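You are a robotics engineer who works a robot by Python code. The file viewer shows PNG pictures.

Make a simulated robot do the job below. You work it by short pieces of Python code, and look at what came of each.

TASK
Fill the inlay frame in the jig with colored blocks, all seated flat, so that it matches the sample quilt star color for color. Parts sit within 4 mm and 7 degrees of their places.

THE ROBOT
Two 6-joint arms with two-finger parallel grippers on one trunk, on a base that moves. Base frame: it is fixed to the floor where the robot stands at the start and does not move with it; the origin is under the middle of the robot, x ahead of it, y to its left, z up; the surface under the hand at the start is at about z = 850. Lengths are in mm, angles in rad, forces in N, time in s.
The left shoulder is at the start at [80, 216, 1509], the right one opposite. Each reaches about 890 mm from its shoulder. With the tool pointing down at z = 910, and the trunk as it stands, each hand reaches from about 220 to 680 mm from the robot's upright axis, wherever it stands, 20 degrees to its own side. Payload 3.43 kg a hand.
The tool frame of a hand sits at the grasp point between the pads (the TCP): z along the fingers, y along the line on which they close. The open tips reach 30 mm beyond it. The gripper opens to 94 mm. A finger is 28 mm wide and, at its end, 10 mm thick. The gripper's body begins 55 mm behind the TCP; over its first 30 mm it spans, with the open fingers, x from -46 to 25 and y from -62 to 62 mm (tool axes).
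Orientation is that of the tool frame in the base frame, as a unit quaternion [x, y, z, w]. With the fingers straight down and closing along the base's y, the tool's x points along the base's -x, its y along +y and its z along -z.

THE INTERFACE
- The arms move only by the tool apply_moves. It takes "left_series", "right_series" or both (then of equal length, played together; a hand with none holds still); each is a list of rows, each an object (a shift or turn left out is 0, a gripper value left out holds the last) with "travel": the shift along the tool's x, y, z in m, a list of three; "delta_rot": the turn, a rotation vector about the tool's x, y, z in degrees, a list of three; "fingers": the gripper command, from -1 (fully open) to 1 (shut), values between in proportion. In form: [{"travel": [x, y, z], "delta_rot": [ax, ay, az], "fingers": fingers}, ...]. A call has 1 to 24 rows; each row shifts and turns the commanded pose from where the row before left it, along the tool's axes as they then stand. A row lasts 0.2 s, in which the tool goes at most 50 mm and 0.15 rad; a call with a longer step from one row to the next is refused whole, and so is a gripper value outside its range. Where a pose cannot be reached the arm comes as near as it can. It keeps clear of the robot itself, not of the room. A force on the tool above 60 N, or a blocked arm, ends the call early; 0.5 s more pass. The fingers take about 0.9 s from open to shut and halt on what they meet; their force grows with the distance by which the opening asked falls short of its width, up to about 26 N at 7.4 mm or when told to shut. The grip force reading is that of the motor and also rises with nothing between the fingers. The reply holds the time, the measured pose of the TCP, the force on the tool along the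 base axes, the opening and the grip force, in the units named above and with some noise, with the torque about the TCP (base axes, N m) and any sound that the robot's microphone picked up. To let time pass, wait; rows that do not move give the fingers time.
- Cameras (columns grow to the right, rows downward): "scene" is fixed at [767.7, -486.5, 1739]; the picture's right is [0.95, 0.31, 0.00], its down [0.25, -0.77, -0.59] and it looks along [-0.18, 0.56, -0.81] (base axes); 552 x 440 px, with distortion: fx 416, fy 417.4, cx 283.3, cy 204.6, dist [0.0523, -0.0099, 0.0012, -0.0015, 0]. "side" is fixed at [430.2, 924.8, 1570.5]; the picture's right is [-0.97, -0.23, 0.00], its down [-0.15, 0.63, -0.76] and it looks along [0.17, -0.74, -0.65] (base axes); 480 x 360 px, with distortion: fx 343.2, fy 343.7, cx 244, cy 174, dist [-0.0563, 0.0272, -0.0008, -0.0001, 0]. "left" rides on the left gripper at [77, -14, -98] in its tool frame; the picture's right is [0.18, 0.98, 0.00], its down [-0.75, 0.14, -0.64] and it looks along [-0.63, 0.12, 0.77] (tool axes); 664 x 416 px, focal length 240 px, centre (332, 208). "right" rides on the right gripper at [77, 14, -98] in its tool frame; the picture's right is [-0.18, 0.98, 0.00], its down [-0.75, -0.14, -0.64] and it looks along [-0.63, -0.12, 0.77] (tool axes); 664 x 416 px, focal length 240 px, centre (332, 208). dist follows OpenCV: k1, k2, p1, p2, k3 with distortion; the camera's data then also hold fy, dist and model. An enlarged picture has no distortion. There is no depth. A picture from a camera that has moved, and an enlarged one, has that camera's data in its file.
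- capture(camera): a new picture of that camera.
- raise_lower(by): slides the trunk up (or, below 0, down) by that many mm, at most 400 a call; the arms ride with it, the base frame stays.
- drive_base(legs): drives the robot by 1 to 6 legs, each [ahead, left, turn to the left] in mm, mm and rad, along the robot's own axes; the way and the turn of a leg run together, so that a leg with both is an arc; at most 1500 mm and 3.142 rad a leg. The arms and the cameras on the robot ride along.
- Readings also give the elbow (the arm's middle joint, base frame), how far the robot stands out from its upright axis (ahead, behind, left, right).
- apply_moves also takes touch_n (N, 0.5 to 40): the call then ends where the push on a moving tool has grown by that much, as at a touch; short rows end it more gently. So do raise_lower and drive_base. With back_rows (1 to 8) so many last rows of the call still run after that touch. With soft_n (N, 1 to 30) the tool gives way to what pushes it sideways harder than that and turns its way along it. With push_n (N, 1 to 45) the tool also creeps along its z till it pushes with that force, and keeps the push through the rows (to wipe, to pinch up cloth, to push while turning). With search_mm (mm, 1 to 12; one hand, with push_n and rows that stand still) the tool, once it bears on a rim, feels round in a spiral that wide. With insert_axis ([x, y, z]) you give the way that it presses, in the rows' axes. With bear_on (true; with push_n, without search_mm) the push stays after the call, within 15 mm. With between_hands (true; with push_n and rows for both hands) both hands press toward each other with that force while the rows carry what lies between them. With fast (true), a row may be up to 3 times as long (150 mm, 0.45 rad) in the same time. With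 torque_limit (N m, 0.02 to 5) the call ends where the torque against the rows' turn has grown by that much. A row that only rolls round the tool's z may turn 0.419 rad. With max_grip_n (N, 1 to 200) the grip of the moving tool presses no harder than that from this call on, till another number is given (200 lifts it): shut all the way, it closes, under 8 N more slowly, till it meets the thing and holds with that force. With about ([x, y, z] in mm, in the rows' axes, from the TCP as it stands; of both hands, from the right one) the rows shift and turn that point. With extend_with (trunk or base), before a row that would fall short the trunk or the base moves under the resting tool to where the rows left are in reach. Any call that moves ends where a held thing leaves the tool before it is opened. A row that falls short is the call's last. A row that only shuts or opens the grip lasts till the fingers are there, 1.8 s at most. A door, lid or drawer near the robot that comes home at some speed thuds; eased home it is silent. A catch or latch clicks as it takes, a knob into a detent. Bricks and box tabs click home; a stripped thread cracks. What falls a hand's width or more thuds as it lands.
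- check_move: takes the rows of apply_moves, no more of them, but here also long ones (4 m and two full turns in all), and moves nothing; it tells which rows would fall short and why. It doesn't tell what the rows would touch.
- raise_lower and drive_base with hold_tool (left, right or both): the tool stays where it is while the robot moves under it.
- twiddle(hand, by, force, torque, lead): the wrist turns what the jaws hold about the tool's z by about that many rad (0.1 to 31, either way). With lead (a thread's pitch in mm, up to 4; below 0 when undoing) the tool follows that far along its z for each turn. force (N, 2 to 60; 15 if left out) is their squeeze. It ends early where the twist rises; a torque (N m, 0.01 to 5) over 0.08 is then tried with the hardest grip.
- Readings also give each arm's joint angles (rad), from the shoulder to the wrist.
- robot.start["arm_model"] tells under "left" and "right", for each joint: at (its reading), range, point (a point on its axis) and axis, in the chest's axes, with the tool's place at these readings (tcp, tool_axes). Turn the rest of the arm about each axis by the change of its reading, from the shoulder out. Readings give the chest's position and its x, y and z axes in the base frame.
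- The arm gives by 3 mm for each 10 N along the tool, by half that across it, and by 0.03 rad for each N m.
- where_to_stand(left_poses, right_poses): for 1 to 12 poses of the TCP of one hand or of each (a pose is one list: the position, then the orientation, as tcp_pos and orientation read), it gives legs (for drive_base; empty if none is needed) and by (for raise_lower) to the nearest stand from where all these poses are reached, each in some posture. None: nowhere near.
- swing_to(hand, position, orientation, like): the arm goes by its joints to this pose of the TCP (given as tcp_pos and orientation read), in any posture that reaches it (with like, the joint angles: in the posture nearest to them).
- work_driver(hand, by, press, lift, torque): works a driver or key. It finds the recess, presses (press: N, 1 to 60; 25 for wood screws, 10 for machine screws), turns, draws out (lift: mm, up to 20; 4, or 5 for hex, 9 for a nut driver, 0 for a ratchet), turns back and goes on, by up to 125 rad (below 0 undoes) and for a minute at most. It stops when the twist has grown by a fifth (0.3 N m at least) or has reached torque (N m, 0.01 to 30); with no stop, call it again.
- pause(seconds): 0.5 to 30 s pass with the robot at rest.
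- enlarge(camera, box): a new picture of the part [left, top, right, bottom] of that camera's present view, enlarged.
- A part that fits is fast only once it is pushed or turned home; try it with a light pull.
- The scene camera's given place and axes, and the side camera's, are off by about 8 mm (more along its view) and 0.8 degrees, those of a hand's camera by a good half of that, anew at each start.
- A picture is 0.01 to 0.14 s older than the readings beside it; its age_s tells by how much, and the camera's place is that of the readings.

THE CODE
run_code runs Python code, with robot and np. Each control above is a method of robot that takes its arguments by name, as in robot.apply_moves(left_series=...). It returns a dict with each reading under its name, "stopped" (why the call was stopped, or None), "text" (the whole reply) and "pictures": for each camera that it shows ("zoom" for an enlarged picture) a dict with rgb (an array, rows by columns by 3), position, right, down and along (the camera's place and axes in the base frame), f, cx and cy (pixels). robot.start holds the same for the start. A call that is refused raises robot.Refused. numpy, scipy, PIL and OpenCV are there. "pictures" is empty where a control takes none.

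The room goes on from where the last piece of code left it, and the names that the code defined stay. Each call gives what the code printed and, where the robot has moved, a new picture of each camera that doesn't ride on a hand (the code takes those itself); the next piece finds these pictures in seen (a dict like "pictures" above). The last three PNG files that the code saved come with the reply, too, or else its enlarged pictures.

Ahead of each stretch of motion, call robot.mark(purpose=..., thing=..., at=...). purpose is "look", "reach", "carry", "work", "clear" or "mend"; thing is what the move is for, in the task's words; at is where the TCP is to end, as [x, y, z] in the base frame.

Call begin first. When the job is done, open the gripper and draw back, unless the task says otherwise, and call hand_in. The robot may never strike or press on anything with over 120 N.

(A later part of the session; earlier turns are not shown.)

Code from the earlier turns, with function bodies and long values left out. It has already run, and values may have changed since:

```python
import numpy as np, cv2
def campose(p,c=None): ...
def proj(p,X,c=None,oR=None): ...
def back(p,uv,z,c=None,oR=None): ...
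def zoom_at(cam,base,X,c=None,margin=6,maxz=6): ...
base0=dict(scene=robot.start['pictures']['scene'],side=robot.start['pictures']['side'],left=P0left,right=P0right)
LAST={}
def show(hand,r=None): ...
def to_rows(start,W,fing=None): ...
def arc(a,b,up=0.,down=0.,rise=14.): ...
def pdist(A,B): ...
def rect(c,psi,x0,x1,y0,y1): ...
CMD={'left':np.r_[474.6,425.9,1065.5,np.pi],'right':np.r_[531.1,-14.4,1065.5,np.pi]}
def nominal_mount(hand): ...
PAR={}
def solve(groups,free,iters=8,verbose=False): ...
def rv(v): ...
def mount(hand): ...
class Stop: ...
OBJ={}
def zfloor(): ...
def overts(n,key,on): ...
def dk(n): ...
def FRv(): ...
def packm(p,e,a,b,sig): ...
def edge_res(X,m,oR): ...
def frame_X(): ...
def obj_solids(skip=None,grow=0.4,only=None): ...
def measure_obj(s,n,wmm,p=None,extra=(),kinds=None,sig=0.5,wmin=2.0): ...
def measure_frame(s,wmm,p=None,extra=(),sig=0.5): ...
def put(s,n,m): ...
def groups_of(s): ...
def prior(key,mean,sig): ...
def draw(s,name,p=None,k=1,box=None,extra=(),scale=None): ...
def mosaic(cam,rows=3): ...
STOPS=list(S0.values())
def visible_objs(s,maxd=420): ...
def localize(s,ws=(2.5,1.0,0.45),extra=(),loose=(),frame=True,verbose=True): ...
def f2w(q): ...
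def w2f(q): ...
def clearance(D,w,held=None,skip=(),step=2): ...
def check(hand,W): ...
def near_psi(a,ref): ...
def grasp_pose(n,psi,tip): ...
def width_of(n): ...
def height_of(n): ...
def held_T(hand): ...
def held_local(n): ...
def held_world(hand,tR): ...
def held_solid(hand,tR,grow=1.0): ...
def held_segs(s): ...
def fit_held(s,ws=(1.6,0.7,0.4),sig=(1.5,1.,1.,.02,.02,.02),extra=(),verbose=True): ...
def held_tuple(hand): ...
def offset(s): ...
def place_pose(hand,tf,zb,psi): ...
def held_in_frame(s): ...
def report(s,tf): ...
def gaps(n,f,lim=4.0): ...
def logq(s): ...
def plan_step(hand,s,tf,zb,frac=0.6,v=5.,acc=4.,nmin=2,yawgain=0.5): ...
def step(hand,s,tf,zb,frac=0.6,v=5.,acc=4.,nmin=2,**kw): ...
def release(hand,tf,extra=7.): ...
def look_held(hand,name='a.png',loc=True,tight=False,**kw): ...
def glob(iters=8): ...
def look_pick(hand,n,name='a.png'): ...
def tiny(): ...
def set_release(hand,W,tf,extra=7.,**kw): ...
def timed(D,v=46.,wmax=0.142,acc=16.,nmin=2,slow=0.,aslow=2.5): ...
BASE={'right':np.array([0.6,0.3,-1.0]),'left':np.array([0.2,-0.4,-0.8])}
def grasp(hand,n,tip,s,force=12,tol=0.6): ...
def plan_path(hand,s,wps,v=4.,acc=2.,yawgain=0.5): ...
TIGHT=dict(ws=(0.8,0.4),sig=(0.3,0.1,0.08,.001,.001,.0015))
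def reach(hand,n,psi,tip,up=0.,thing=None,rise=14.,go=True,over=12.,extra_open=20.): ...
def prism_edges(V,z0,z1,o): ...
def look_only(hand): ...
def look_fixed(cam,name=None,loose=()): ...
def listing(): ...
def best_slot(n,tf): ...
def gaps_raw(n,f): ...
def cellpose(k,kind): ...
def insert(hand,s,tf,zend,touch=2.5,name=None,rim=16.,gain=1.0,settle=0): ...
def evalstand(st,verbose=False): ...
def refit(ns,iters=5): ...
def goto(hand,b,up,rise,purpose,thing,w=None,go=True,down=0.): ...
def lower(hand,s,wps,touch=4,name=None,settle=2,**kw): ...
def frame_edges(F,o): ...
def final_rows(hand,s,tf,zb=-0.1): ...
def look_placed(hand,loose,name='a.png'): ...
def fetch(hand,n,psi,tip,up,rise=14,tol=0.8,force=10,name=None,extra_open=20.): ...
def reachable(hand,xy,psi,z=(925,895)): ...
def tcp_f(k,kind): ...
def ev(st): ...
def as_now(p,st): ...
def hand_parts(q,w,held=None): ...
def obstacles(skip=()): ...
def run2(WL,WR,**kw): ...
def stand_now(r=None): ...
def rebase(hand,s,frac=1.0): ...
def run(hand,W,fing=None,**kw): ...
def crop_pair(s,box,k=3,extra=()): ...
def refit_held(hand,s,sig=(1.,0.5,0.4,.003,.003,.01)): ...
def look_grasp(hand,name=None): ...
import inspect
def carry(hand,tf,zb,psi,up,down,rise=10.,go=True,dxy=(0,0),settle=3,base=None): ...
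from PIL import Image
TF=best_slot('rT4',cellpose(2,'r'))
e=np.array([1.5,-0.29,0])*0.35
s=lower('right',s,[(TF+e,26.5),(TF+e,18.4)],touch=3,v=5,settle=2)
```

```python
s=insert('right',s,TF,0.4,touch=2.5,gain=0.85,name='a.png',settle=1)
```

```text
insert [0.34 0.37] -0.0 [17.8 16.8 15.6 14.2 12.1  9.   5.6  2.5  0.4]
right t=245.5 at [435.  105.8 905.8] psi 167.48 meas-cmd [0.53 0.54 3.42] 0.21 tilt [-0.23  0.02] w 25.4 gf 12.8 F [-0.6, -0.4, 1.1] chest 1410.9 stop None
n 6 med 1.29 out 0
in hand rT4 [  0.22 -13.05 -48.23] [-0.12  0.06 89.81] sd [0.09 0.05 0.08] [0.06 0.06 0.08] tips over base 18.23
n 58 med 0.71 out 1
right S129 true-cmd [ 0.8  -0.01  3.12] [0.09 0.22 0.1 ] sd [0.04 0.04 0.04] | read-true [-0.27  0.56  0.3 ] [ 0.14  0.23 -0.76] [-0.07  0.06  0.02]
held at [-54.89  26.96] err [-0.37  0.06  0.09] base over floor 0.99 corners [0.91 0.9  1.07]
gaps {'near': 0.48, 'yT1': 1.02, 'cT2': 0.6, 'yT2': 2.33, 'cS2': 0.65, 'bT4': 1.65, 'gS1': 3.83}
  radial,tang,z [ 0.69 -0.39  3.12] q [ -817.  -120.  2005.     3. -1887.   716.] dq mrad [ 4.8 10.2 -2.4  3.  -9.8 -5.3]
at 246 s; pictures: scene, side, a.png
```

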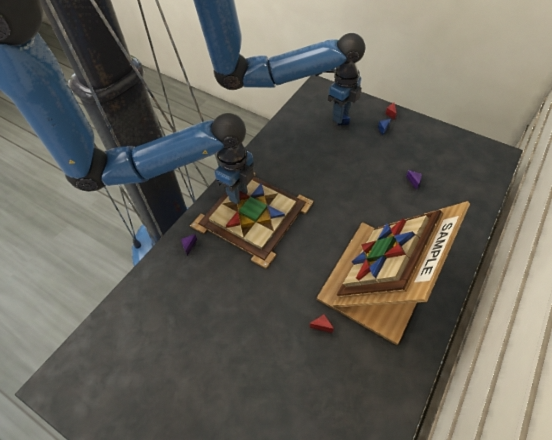

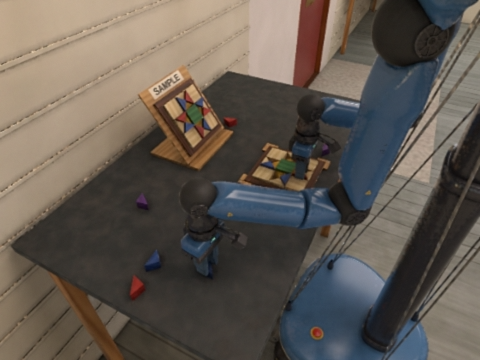

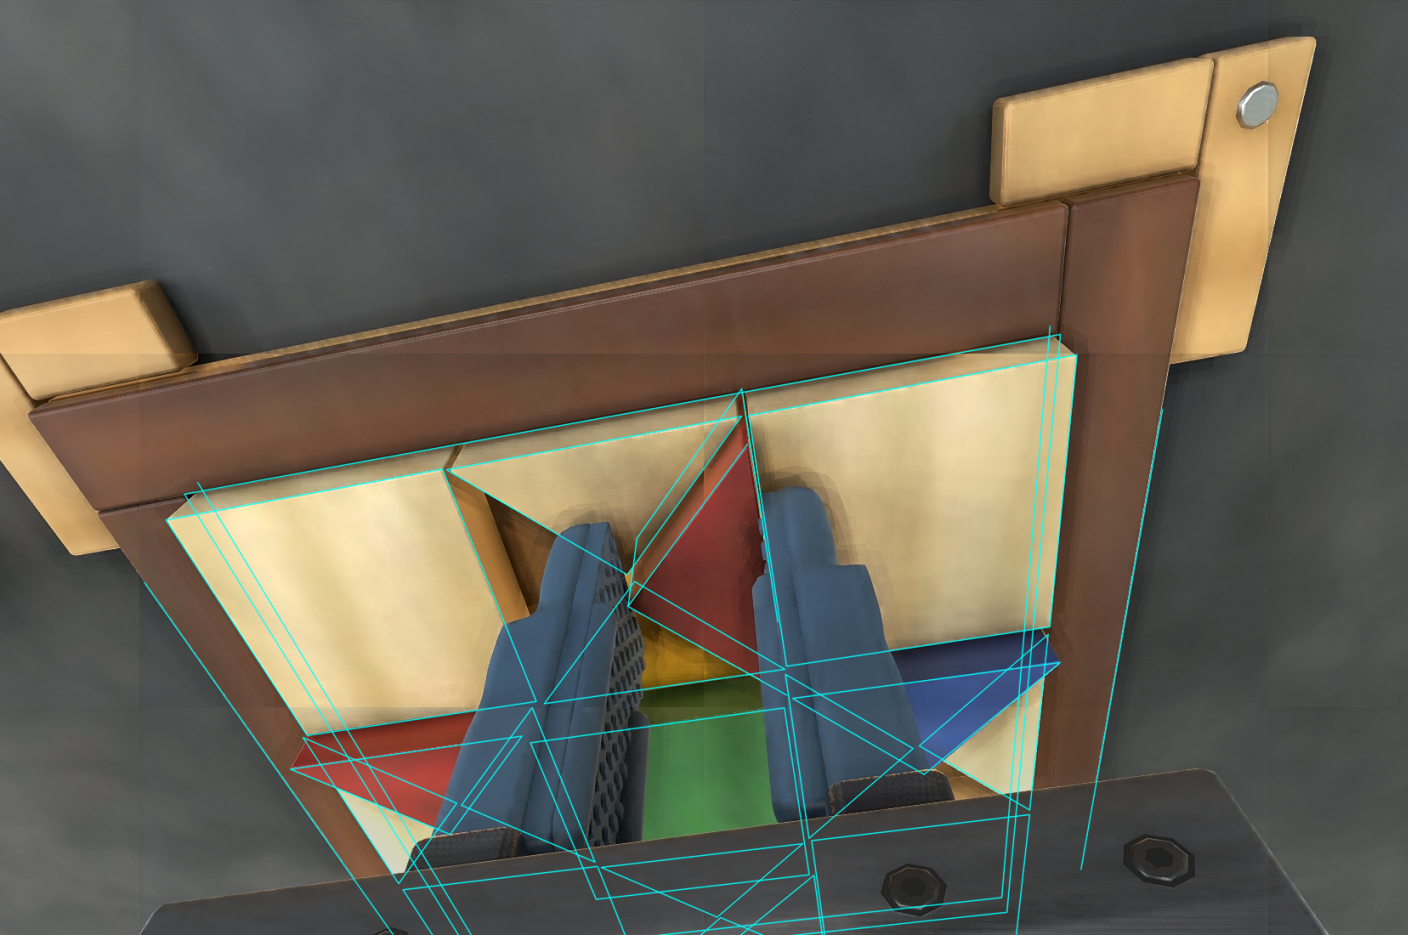

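```python
f,z,_=held_in_frame(s); release('right',f,extra=8)
s=look_placed('right',['rT4'],name=None)
print(PAR[OBJ['rT3'][0]],np.degrees(PAR[OBJ['rT3'][0]][2]))
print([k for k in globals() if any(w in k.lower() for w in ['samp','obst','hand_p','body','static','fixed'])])
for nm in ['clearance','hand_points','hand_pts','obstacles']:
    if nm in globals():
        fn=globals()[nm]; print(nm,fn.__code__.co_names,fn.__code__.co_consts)
a=robot.enlarge(camera='scene',box=[290,190,480,360])['pictures']['zoom']['rgb']
b=robot.enlarge(camera='side',box=[135,60,255,175])['pictures']['zoom']['rgb']
Image.fromarray(a).resize((a.shape[1]*2,a.shape[0]*2)).save('a.png'); Image.fromarray(b).resize((b.shape[1]*2,b.shape[0]*2)).save('b.png')
```

```text
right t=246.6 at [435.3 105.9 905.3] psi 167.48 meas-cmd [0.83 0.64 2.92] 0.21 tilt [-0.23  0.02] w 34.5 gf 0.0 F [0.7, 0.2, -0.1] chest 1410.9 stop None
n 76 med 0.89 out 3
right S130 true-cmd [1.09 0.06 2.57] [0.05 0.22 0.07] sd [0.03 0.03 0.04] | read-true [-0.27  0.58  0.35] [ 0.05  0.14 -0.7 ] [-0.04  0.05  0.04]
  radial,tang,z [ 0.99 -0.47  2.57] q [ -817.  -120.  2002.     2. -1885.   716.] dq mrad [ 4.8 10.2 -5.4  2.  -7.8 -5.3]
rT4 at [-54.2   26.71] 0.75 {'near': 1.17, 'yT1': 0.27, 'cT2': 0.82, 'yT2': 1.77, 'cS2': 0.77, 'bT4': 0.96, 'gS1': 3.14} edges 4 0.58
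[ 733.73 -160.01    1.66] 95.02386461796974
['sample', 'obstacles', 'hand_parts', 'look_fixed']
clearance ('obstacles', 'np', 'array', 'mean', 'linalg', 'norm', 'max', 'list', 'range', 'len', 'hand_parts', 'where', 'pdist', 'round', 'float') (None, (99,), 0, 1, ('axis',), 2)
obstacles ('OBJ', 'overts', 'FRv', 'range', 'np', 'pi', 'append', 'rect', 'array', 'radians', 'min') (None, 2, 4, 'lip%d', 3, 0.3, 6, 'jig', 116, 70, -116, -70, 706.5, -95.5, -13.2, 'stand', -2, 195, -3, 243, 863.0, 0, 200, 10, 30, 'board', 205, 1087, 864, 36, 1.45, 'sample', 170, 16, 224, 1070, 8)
at 247 s; pictures: scene, side, a.png, b.png
```

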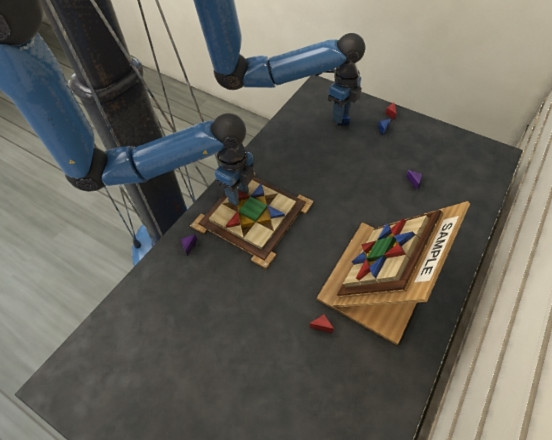

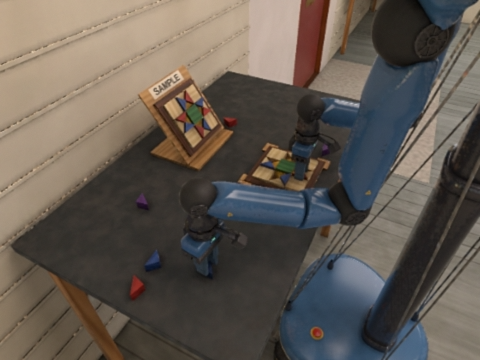

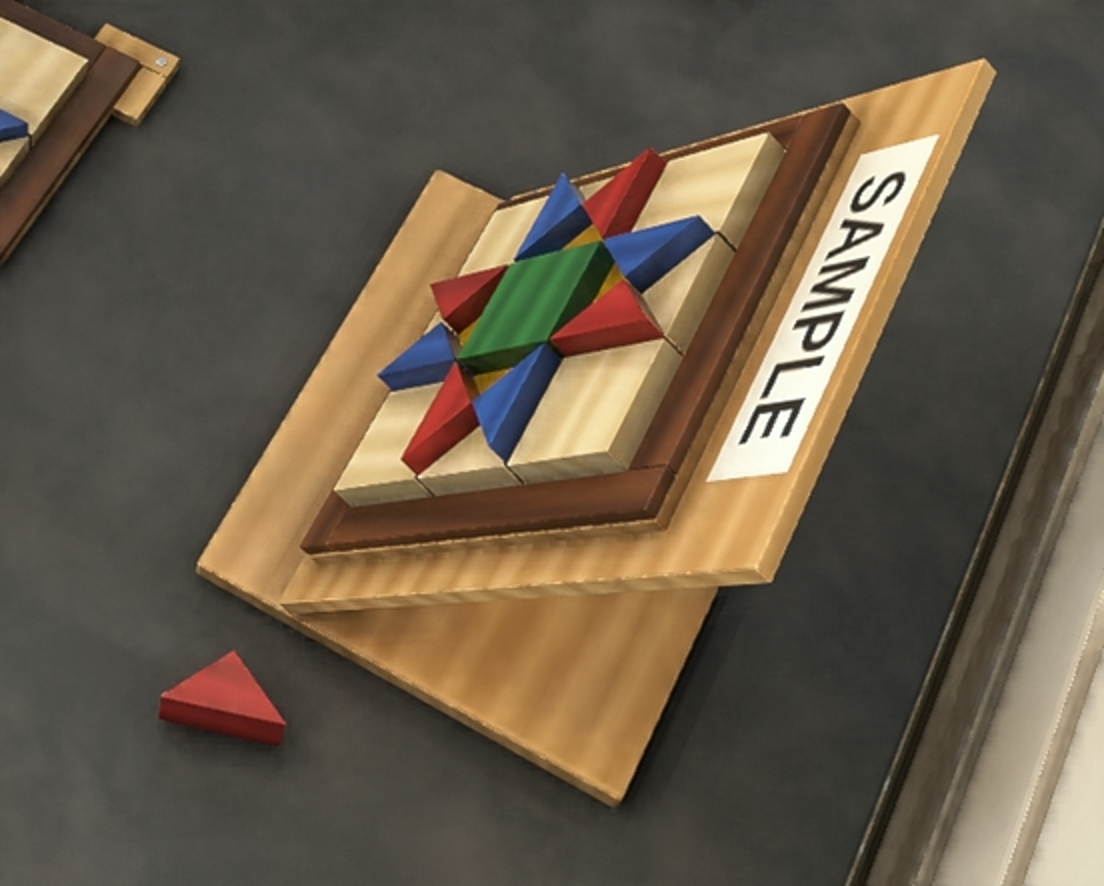

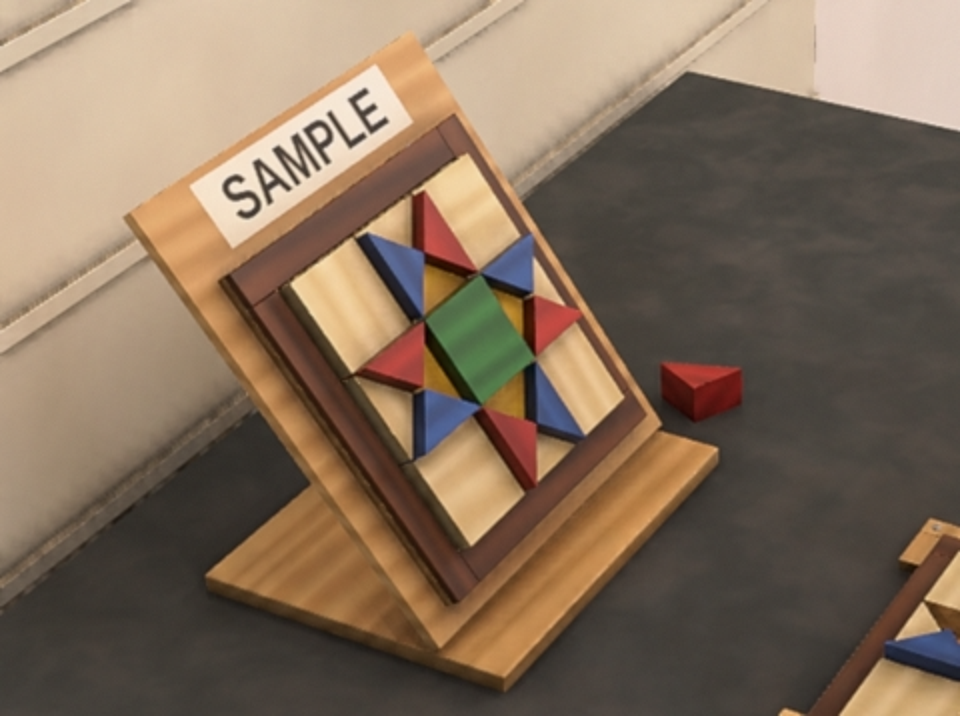

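```python
import types
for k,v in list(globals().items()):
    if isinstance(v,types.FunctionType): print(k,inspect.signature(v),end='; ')
print()
print([k for k in PAR if not k.startswith('S')])
fn=hand_parts; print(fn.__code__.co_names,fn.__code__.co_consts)
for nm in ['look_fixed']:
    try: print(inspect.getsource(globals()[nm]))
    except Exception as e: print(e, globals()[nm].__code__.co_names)
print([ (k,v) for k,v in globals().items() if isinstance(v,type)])
print(hand_parts(np.array([0,0,0,0.]),26.) )
```

```text
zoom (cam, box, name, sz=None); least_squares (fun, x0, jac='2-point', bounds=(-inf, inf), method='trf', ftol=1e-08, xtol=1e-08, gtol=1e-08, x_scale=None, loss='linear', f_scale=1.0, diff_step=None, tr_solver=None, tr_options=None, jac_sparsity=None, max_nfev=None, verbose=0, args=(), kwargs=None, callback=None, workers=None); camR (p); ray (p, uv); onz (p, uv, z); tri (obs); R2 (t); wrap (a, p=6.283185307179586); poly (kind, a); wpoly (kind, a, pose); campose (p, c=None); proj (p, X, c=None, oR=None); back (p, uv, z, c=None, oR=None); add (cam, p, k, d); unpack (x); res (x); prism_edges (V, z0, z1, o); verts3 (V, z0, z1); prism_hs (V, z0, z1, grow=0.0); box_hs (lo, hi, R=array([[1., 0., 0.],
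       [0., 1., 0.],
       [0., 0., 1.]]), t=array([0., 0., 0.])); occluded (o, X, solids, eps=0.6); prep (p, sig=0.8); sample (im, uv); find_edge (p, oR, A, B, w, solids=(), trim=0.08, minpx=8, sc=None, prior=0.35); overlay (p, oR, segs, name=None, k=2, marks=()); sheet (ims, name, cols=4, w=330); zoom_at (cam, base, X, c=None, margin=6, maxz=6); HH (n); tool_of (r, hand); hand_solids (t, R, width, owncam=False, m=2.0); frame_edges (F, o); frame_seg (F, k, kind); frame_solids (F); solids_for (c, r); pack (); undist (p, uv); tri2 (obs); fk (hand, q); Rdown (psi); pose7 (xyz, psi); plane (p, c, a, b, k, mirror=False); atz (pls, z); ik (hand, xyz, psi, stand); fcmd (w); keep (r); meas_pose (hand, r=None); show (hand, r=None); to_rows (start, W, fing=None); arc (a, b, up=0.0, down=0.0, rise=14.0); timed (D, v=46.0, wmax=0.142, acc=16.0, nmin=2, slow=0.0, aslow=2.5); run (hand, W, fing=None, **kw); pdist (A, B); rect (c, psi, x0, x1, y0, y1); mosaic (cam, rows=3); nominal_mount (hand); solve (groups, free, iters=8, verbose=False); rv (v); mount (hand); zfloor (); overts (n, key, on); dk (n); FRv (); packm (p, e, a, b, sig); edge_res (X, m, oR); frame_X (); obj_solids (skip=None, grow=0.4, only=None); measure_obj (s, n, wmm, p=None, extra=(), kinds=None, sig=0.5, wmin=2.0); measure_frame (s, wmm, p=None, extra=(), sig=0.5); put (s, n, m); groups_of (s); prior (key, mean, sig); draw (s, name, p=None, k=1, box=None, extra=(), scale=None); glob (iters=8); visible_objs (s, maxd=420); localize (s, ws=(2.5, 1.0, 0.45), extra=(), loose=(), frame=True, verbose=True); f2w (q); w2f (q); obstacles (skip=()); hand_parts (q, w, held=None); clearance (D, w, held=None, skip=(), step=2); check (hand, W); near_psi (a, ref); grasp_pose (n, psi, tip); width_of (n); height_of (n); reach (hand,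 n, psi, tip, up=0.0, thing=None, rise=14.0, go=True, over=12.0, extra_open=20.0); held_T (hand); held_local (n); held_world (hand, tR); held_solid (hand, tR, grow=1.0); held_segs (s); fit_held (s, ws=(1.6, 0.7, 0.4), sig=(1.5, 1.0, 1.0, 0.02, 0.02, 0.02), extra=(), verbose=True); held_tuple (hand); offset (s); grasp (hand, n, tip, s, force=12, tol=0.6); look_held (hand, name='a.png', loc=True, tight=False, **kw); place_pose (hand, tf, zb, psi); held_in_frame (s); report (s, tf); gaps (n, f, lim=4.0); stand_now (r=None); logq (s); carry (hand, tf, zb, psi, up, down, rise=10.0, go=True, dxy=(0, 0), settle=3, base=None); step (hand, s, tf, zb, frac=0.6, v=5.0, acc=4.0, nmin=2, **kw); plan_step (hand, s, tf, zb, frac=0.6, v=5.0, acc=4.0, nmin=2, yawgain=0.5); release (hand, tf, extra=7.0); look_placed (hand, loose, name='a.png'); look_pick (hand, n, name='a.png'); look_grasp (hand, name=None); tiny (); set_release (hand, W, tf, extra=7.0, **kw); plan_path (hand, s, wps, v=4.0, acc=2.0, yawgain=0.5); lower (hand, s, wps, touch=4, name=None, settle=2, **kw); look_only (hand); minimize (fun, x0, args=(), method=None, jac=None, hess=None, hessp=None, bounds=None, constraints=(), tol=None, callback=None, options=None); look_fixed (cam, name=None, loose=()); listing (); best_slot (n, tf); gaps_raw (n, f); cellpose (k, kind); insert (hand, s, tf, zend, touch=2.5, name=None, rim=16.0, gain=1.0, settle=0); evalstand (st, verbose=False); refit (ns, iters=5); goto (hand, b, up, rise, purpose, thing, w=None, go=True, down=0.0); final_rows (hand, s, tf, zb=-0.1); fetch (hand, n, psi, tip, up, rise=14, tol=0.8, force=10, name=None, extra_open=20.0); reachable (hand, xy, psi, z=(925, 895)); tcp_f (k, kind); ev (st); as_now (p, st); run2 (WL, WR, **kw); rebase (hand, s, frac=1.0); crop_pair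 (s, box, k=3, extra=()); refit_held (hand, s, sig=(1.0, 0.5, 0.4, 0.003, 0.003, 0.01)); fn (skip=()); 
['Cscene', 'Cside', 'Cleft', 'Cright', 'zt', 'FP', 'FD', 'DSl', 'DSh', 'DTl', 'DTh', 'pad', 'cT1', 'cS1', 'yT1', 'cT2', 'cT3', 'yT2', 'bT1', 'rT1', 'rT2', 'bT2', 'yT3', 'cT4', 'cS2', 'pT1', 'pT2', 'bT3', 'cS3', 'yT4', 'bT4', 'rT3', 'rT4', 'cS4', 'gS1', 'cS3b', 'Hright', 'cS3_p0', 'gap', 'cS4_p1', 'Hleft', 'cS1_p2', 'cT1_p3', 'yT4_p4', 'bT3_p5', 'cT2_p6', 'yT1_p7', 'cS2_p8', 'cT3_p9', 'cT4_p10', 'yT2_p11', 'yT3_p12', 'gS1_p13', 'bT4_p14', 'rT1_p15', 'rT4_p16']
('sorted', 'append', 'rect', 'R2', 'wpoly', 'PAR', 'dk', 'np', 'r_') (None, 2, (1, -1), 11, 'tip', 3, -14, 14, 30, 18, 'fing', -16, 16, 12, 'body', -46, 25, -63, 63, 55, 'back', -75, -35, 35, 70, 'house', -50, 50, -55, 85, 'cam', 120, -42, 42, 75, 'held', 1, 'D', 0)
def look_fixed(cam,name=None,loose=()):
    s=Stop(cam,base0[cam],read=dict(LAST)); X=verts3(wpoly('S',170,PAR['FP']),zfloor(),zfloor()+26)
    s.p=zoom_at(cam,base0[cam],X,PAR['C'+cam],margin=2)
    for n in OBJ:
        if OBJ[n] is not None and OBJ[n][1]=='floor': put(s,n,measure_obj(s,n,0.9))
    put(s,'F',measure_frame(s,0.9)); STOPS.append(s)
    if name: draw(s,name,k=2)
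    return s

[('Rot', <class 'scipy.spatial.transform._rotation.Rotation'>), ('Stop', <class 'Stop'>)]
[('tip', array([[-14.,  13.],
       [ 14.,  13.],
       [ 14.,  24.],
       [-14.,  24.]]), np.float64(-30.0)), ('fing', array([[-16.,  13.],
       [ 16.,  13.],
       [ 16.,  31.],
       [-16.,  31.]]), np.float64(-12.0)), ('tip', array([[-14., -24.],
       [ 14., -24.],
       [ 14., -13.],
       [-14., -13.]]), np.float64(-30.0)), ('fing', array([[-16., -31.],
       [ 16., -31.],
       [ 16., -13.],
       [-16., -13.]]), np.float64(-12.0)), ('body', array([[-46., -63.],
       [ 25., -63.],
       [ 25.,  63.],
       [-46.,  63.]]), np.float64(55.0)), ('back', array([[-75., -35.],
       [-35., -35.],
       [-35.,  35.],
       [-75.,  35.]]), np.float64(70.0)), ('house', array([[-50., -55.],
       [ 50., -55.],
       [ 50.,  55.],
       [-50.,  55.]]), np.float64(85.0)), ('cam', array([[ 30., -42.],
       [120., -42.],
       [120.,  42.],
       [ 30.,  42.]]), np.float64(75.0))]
at 247 s; pictures: none, as the robot has not moved
```

```python
pa=robot.enlarge(camera='scene',box=[290,190,480,360])['pictures']['zoom']
pb=robot.enlarge(camera='side',box=[135,60,255,175])['pictures']['zoom']
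print(pa['rgb'].shape,pb['rgb'].shape, pa.keys())
s_a=Stop('scene',base0['scene'],read=dict(LAST)); s_b=Stop('side',base0['side'],read=dict(LAST))
print([k for k in dir(s_a) if not k.startswith('__')])
print(s_a.oR(), campose(pa,PAR['Cscene']))
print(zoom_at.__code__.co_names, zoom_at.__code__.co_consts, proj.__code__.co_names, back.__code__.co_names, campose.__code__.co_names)
print({k:pa[k] for k in pa if k!='rgb'}); print({k:base0['scene'][k] for k in base0['scene'] if k!='rgb'}); tiny()
```

```text
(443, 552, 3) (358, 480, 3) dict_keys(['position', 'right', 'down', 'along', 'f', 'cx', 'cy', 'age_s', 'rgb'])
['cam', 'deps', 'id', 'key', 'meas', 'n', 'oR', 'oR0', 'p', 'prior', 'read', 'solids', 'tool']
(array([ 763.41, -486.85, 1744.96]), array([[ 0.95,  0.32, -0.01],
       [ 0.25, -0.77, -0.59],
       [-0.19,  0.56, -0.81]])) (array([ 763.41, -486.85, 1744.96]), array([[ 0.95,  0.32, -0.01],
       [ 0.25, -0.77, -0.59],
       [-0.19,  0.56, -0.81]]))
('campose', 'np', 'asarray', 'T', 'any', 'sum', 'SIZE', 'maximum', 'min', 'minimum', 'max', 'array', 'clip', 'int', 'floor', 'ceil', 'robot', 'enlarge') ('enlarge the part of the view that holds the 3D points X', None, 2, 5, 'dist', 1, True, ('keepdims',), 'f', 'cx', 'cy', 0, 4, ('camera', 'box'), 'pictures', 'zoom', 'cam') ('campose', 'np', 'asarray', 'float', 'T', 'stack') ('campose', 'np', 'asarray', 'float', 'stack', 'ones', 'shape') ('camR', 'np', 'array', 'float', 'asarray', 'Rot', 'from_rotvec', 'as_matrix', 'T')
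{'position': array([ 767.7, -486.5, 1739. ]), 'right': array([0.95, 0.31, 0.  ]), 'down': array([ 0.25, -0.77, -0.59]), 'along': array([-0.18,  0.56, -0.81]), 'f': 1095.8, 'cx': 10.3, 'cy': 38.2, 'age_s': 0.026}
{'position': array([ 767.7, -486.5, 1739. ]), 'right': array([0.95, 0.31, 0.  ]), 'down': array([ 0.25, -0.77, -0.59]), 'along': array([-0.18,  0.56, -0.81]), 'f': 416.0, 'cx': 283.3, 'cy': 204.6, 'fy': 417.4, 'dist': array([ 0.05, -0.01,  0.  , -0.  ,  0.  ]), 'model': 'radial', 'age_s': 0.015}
at 247 s; pictures: z.png
```

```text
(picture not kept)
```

```python
def rayw(p,uv,c):
    o,R=campose(p,c); d=np.array([(uv[0]-p['cx'])/p['f'],(uv[1]-p['cy'])/p['f'],1.])@R; return o,d/np.linalg.norm(d)
def tri_(ua,ub):
    A=np.zeros((3,3));b=np.zeros(3);rs=[rayw(pa,np.array(ua)/2-0.25,PAR['Cscene']),rayw(pb,np.array(ub)/2-0.25,PAR['Cside'])]
    for o,d in rs: M=np.eye(3)-np.outer(d,d); A+=M; b+=M@o
    X=np.linalg.solve(A,b); return X,max(np.linalg.norm(np.cross(X-o,d)) for o,d in rs)
P={'baseFR':((197,565),(719,448)),'baseFL':((439,171),(504,679)),'topFR':((761,571),(414,37)),'topFL':((984,59),(134,222)),'botFR':((281,604),(662,425)),'frLR':((303,546),(646,414)),'frUR':((655,515),(456,115)),'frUL':((840,103),(231,276)),'rT3apex':((233,651),(696,388))}
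XS={}
for k,(ua,ub) in P.items():
    X,e=tri_(ua,ub); XS[k]=X; print(k,X.round(1),e.round(1))
o,d=rayw(pa,np.array([618,797])/2-0.25,PAR['Cscene']); XS['baseBR']=o+d*(XS['baseFR'][2]-o[2])/d[2]; print(XS['baseBR'])
u=(XS['baseBR']-XS['baseFR'])[:2]; u/=np.linalg.norm(u); v=np.array([-u[1],u[0]]); print(np.degrees(np.arctan2(u[1],u[0])))
g=grasp_pose('rT3',np.radians(185),20.2); print('grasp',g)
def uv_(X): return np.r_[(X[:2]-XS['baseFR'][:2])@u,(X[:2]-XS['baseFR'][:2])@v,X[2:3]].round(1)
for k in XS: print(k,uv_(XS[k]))
print('tcp',uv_(g))
for nm,pl,z0 in hand_parts(g,46.): print(nm,[tuple(uv_(np.r_[q,0])[:2]) for q in pl],z0)
```

```text
baseFR [705.8 -96.1 861.2] 0.0
baseFL [761.2 136.9 860.6] 0.6
topFR [ 891.2 -138.7 1079.9] 2.0
topFL [ 945.1   95.5 1079.8] 1.6
botFR [ 743.9 -104.4  866.4] 0.7
frLR [747.1 -85.  885.9] 0.3
frUR [ 860.2 -112.9 1048.6] 2.0
frUL [ 903.6   84.1 1049. ] 0.0
rT3apex [ 730.6 -134.6  875.9] 0.6
[ 893.56 -138.96  861.2 ]
-12.849411479066914
grasp [ 732.59 -147.06  900.37    3.23]
baseFR [  0.    0.  861.2]
baseFL [  2.3 239.5 860.6]
topFR [ 190.2   -0.3 1079.9]
topFL [ 190.7  240.  1079.8]
botFR [ 39.1   0.4 866.4]
frLR [ 37.8  20.  885.9]
frUR [ 154.3   18.  1048.6]
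frUL [ 152.8  219.8 1049. ]
rT3apex [ 32.7 -32.  875.9]
baseBR [192.6   0.  861.2]
tcp [ 37.5 -43.7 900.4]
tip [(np.float64(57.9), np.float64(-61.3)), (np.float64(31.2), np.float64(-69.9)), (np.float64(34.6), np.float64(-80.3)), (np.float64(61.2), np.float64(-71.8))] 870.371177890663
fing [(np.float64(59.8), np.float64(-60.7)), (np.float64(29.3), np.float64(-70.5)), (np.float64(34.8), np.float64(-87.6)), (np.float64(65.3), np.float64(-77.8))] 888.371177890663
tip [(np.float64(40.4), np.float64(-7.0)), (np.float64(13.7), np.float64(-15.6)), (np.float64(17.1), np.float64(-26.1)), (np.float64(43.7), np.float64(-17.5))] 870.371177890663
fing [(np.float64(40.1), np.float64(0.2)), (np.float64(9.7), np.float64(-9.6)), (np.float64(15.2), np.float64(-26.7)), (np.float64(45.7), np.float64(-16.9))] 888.371177890663
body [(np.float64(61.9), np.float64(30.4)), (np.float64(-5.6), np.float64(8.6)), (np.float64(33.0), np.float64(-111.3)), (np.float64(100.6), np.float64(-89.5))] 955.371177890663
back [(np.float64(98.1), np.float64(12.6)), (np.float64(60.1), np.float64(0.4)), (np.float64(81.5), np.float64(-66.3)), (np.float64(119.6), np.float64(-54.0))] 970.371177890663
house [(np.float64(68.2), np.float64(24.0)), (np.float64(-27.0), np.float64(-6.7)), (np.float64(6.8), np.float64(-111.4)), (np.float64(101.9), np.float64(-80.7))] 985.371177890663
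cam [(np.float64(-4.0), np.float64(-12.9)), (np.float64(-89.6), np.float64(-40.5)), (np.float64(-63.8), np.float64(-120.5)), (np.float64(21.8), np.float64(-92.9))] 975.371177890663
at 247 s; pictures: none, as the robot has not moved
```

```python
ob=obstacles(); print([o for o in ob if o[0] in('stand',)][0], len(ob)); print([(o[0],)+tuple(np.round(o[2:],0)) for o in ob if o[0] in('board','sample')][:6])
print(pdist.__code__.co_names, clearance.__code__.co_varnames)
import dis
dis.dis(clearance)
```

```text
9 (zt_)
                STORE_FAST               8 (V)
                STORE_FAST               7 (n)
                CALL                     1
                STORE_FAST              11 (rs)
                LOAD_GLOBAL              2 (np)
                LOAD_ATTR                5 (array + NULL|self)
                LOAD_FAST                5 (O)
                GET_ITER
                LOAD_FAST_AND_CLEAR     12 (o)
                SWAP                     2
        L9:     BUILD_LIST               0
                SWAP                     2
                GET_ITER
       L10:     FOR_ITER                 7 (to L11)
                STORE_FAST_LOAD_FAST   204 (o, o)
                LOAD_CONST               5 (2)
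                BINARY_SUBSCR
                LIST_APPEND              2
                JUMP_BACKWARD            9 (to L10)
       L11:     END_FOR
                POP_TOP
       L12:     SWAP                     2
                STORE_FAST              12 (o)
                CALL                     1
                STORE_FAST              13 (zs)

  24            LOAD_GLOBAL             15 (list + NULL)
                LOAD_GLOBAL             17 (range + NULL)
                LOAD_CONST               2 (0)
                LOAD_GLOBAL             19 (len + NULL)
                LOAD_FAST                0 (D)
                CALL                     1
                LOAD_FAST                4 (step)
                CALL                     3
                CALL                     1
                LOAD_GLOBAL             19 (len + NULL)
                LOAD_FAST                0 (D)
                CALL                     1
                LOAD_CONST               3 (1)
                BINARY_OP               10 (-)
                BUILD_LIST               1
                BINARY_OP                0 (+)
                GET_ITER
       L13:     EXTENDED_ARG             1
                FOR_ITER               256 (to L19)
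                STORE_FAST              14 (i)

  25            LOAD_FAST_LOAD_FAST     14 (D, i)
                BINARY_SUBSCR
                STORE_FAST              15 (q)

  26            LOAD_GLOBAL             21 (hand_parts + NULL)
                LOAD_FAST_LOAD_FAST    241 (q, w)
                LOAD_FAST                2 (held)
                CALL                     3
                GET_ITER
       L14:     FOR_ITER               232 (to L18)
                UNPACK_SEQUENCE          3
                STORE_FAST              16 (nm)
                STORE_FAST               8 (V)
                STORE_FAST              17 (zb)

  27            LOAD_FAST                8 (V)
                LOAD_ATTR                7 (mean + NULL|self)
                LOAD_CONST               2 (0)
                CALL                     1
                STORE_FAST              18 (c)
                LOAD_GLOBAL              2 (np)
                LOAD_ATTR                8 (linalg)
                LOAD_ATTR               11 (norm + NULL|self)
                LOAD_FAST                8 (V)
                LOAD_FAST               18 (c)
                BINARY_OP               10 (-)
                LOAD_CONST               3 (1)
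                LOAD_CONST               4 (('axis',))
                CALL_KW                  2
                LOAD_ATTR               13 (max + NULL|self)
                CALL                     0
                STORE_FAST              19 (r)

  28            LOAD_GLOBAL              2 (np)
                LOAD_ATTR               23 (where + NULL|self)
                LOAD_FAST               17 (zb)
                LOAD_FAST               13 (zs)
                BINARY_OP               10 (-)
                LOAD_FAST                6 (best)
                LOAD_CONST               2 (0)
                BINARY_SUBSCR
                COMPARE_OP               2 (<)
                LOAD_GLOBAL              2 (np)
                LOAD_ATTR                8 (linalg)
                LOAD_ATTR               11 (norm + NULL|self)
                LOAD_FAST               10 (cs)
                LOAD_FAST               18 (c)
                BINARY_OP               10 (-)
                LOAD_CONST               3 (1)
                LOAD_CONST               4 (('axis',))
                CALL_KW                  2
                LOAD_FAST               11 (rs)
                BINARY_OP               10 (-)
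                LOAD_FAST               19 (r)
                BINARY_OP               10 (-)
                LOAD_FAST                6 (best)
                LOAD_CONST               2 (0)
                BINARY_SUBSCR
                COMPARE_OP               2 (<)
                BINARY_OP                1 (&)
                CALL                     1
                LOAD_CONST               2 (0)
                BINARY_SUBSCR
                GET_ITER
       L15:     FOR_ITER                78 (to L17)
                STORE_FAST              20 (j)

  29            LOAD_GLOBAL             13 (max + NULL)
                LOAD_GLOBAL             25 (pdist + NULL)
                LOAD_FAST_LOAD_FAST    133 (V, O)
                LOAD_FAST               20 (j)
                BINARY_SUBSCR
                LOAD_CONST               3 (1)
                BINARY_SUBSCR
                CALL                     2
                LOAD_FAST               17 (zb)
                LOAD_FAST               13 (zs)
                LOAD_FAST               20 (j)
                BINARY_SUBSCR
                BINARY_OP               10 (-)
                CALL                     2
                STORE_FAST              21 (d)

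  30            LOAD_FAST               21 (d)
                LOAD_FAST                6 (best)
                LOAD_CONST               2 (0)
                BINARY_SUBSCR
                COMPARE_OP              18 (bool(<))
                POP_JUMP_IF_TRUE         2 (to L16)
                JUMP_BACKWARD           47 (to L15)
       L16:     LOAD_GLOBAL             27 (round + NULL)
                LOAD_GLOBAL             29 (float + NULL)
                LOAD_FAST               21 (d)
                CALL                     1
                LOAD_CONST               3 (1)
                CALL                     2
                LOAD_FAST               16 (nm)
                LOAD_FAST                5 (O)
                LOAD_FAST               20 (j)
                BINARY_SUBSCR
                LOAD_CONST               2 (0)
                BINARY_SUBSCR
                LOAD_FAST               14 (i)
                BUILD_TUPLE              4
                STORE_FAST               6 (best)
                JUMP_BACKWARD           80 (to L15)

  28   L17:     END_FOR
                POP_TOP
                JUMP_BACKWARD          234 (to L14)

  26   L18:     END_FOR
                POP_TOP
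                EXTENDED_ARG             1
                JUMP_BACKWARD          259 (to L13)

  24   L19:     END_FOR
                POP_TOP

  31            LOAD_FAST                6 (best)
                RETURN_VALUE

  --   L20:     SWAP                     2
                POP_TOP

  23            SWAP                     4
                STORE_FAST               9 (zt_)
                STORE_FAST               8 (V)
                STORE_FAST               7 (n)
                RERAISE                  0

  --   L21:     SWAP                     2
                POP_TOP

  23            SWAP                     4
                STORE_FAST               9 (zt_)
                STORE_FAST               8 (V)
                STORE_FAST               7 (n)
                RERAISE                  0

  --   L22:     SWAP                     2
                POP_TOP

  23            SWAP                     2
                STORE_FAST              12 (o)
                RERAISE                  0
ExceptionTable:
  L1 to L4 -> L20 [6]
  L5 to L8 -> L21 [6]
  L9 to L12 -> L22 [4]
at 247 s; pictures: none, as the robot has not moved
```

```python
obstacles0=obstacles; hand_parts0=hand_parts
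c0=XS['baseFR'][:2].copy(); ang=np.radians(-13.1)
def obstacles(skip=()):
    O=[o for o in obstacles0(skip) if o[0] not in('stand','board','sample')]
    O.append(('stand',rect(c0,ang,-1,195,-1,241),862.))
    for z in np.arange(870,1090,6.):
        O.append(('board',rect(c0,ang,38+(z-6-866)/1.41,205,-1,241),z))
        if 880<z<1056: O.append(('sframe',rect(c0,ang,37+(z-6-886)*0.716,200,17,222),z))
        if 900<z<1056: O.append(('sblocks',rect(c0,ang,10+(z-6-886)*0.716,200,37,203),z))
    return O
def hand_parts(q,w,held=None):
    return [(nm,pl,(z0+15 if nm=='back' else z0)) for nm,pl,z0 in hand_parts0(q,w,held)]
print(rect(c0,ang,-1,195,-1,241))
BASE['right']=np.array([1.0,0.6,2.0])
for eo in (20,14): W=reach('right','rT3',np.radians(185),20.2,up=18,go=False,extra_open=eo)
print(np.round(W,0))
for w in (26,40,46):
    for nm,pl,z0 in hand_parts(g,w):
        print(w,nm,min((round(max(pdist(pl,o[1]),z0-o[2]),1),o[0]) for o in obstacles(['rT3'])),end=' | ')
    print()
```

```text
[[ 704.57  -96.87]
 [ 895.46 -141.3 ]
 [ 950.31   94.41]
 [ 759.42  138.83]]
rows 13 psi [167.27 185.02] clear (6.8, 'body', 'sblocks', 194) (6.8, 'body', 'sblocks', 194) at grasp (5.8, 'back', 'sframe', 0) ztop 930.0 | every row is in reach
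rows 13 psi [167.27 185.02] clear (6.8, 'body', 'sblocks', 194) (6.8, 'body', 'sblocks', 194) at grasp (5.8, 'back', 'sframe', 0) ztop 930.0 | every row is in reach
[[ 434.  105.  911.    3.]
 [ 445.   97.  925.    3.]
 [ 474.   71.  928.    3.]
 [ 509.   42.  929.    3.]
 [ 543.   13.  930.    3.]
 [ 577.  -16.  930.    3.]
 [ 612.  -45.  930.    3.]
 [ 646.  -75.  929.    3.]
 [ 680. -104.  927.    3.]
 [ 709. -128.  924.    3.]
 [ 726. -142.  920.    3.]
 [ 731. -147.  918.    3.]
 [ 732. -148.  916.    3.]]
26 tip (np.float64(50.5), 'board') | 26 fing (np.float64(49.9), 'board') | 26 tip (np.float64(15.4), 'board') | 26 fing (np.float64(8.1), 'board') | 26 body (np.float64(6.3), 'sblocks') | 26 back (np.float64(5.8), 'sframe') | 26 house (np.float64(12.7), 'sblocks') | 26 cam (np.float64(51.4), 'sblocks') | 
40 tip (np.float64(57.2), 'board') | 40 fing (np.float64(56.6), 'board') | 40 tip (np.float64(8.7), 'board') | 40 fing (np.float64(6.4), 'board') | 40 body (np.float64(6.3), 'sblocks') | 40 back (np.float64(5.8), 'sframe') | 40 house (np.float64(12.7), 'sblocks') | 40 cam (np.float64(51.4), 'sblocks') | 
46 tip (np.float64(60.0), 'board') | 46 fing (np.float64(59.4), 'board') | 46 tip (np.float64(5.9), 'board') | 46 fing (np.float64(6.4), 'board') | 46 body (np.float64(6.3), 'sblocks') | 46 back (np.float64(5.8), 'sframe') | 46 house (np.float64(12.7), 'sblocks') | 46 cam (np.float64(51.4), 'sblocks') |
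at 247 s; pictures: scene, side
```

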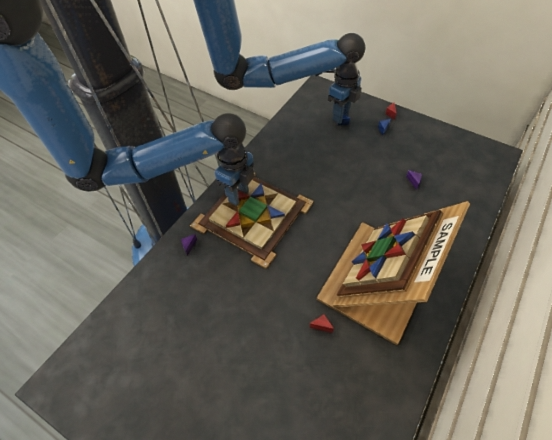

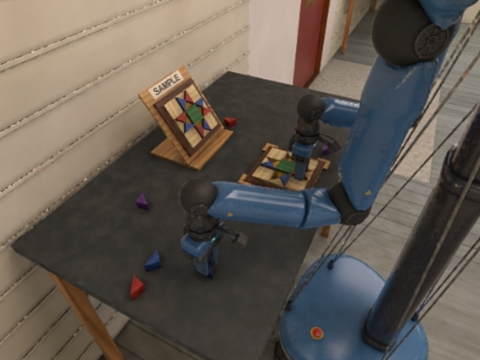

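```python
from PIL import ImageDraw
def show_hand(cam,hand,q,w):
    X=np.array([[q[0]+dx,q[1]+dy,q[2]+dz] for dx in(-110,110) for dy in(-110,110) for dz in(-40,260)])
    p=zoom_at(cam,base0[cam],X,PAR['C'+cam],margin=2); k=2
    im=Image.fromarray(p['rgb']).resize((p['rgb'].shape[1]*k,p['rgb'].shape[0]*k),Image.LANCZOS); d=ImageDraw.Draw(im)
    for nm,pl,z0 in hand_parts(q,w):
        if nm in('body','back','house'):
            uv=proj(p,np.c_[pl,np.full(4,z0)],PAR['C'+cam]); uv=np.asarray(uv[0] if isinstance(uv,tuple) else uv)[:,:2]*k+0.5
            d.line([tuple(x) for x in np.vstack([uv,uv[:1]])],fill={'body':'cyan','back':'red','house':'yellow'}[nm])
    return im
q=CMD['right']+np.r_[1,0,2.5,0]
show_hand('scene','right',q,34).save('a.png'); show_hand('side','right',q,34).save('b.png'); show_hand('side','left',CMD['left']+np.r_[-1.5,0,-3,0],26).save('c.png')
```

```text
at 247 s; pictures: a.png, b.png, c.png
```

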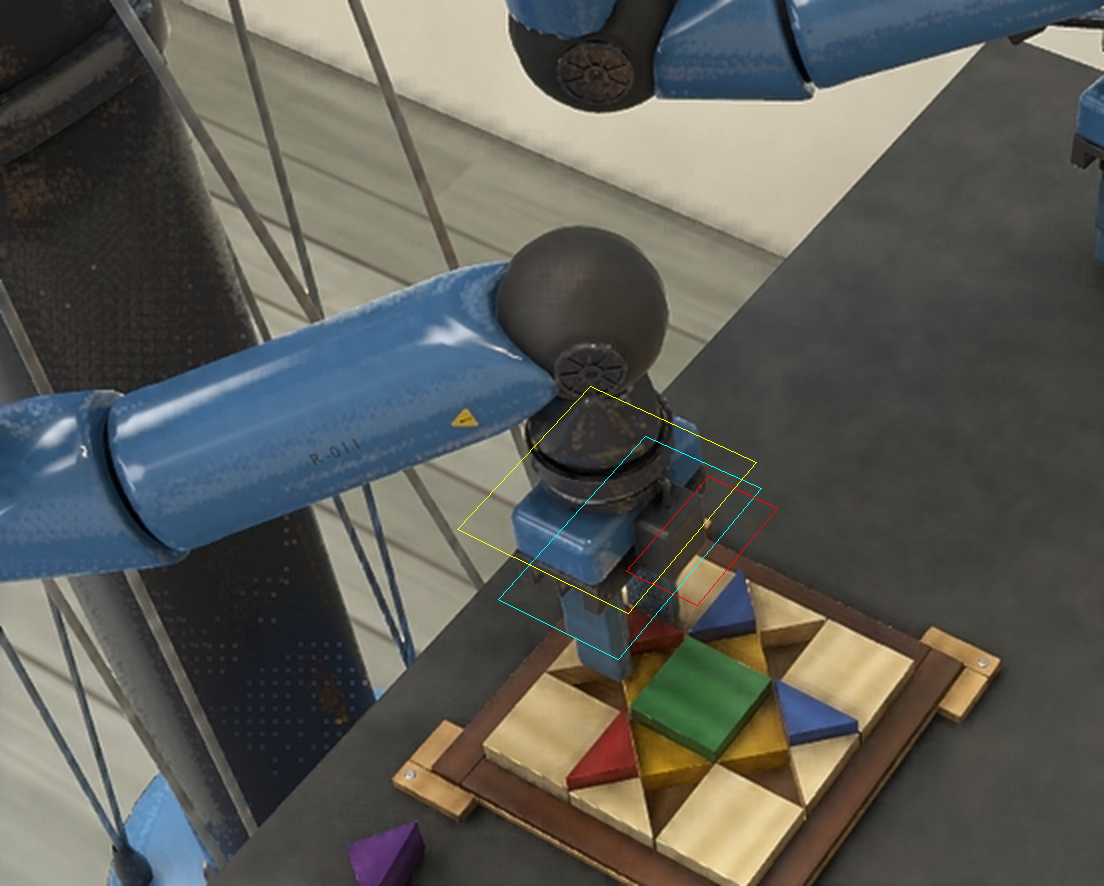

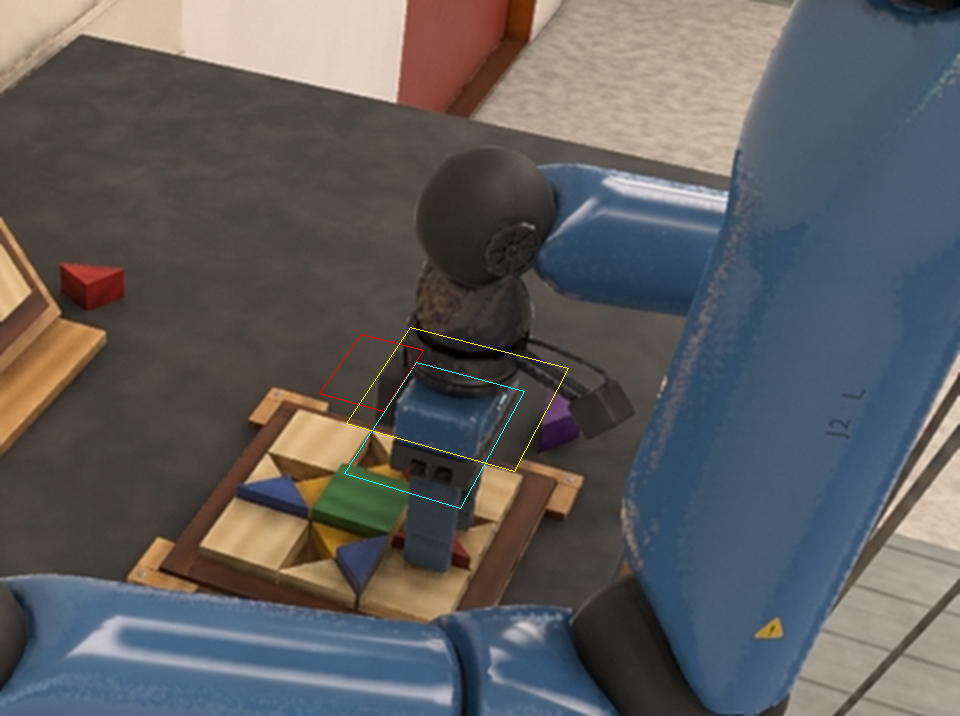

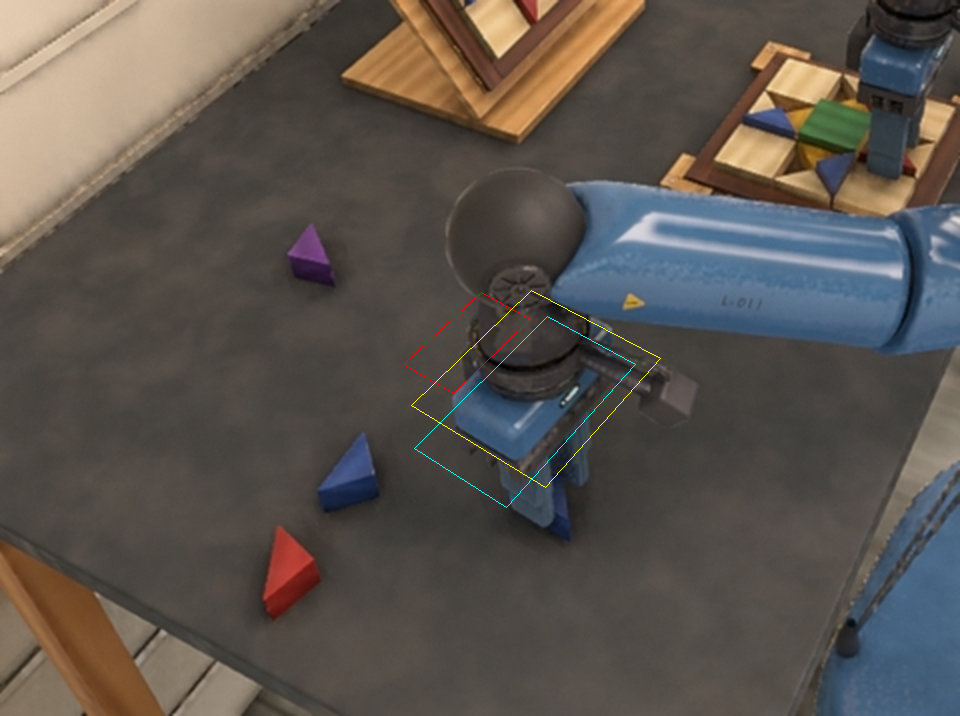

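```python
s=fetch('right','rT3',185,20.2,up=18,name='a.png',force=12,tol=0.7,extra_open=14)
TF=best_slot('rT3',cellpose(0,'r')); print(TF)
W=carry('right',TF,30,np.radians(166.8),up=33,down=3,rise=3,go=False)
```

```text
rows 13 psi [167.27 185.02] clear (6.8, 'body', 'sblocks', 194) (6.8, 'body', 'sblocks', 194) at grasp (5.8, 'back', 'sframe', 0) ztop 930.0 | every row is in reach
right t=249.6 at [ 734.4 -146.8  917.7] psi -175.07 meas-cmd [2.81 0.86 1.53] -0.09 tilt [-0.11 -0.12] w 40.5 gf 0.2 F [-0.1, -0.4, -0.1] chest 1410.9 stop None
n 12 med 0.56 out 0
right S131 true-cmd [2.51 1.07 1.56] [-0.08  0.14 -0.  ] sd [0.41 0.41 0.27] | read-true [ 0.3  -0.22 -0.03] [-0.19  0.24  0.6 ] [ 0.02 -0.02  0.05]
  radial,tang,z [2.26 1.52 1.56] q [ -138.   691.   894.    -2. -1587.  -272.] dq mrad [ -4.1  15.4 -22.9  -2.    5.5   4.4]
rT3 moved by [0.7  0.14] -0.06 edges 6 med 0.55
n 12 med 0.72 out 0
right S132 true-cmd [2.   1.29 0.68] [-0.11  0.1  -0.02] sd [0.41 0.41 0.24] | read-true [-0.65 -0.64  0.03] [0.59 0.57 0.39] [-0.01 -0.06  0.01]
  radial,tang,z [1.72 1.65 0.68] q [ -138.   700.   817.    -2. -1518.  -271.] dq mrad [ -4.3  14.7 -26.9  -2.   11.2   4.6]
rT3 moved by [-0.37 -0.47] -0.1 edges 6 med 0.69
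grasp error [ 0.59  0.93 -1.1 ] 0.08
right t=252.4 at [ 732.4 -147.4  901.6] psi -175.07 meas-cmd [1.44 1.28 1.91] -0.03 tilt [ 0.01 -0.23] w 25.6 gf 9.5 F [-0.8, -0.8, 1.1] chest 1410.9 stop None
right S133 true-cmd [1.09 1.79 2.13] [-0.17  0.08  0.05] sd [0.42 0.42 0.42] | read-true [ 0.35 -0.51 -0.22] [-0.35  0.51  0.22] [0.03 0.05 0.05]
  radial,tang,z [0.73 1.97 2.13] q [ -138.   696.   831.    -3. -1527.  -272.] dq mrad [ -6.1  13.4 -21.2  -3.    7.8   5.3]
z from table -51.65
n 10 med 0.5 out 0
in hand rT3 [ -0.09  12.67 -51.32] [ -0.07   0.18 -89.72] sd [0.15 0.07 0.27] [0.14 0.14 0.17] tips over base 21.32
slot [ 54.8  -27.19] -0.08 {'far': 0.56, 'cT1': 1.02, 'yT3': 1.61, 'bT3': 1.96, 'yT4': 0.58, 'cS4': 0.63, 'gS1': 0.66}
[ 54.8  -27.19   1.57]
rows 12 psi [184.96 166.37] clear arc (5.2, 'held', 'gS1', 199) end (2.2, 'held', 'gS1', 19) ztop 940.0 | every row is in reach
at 252 s; pictures: scene, side, b.png, a.png
```

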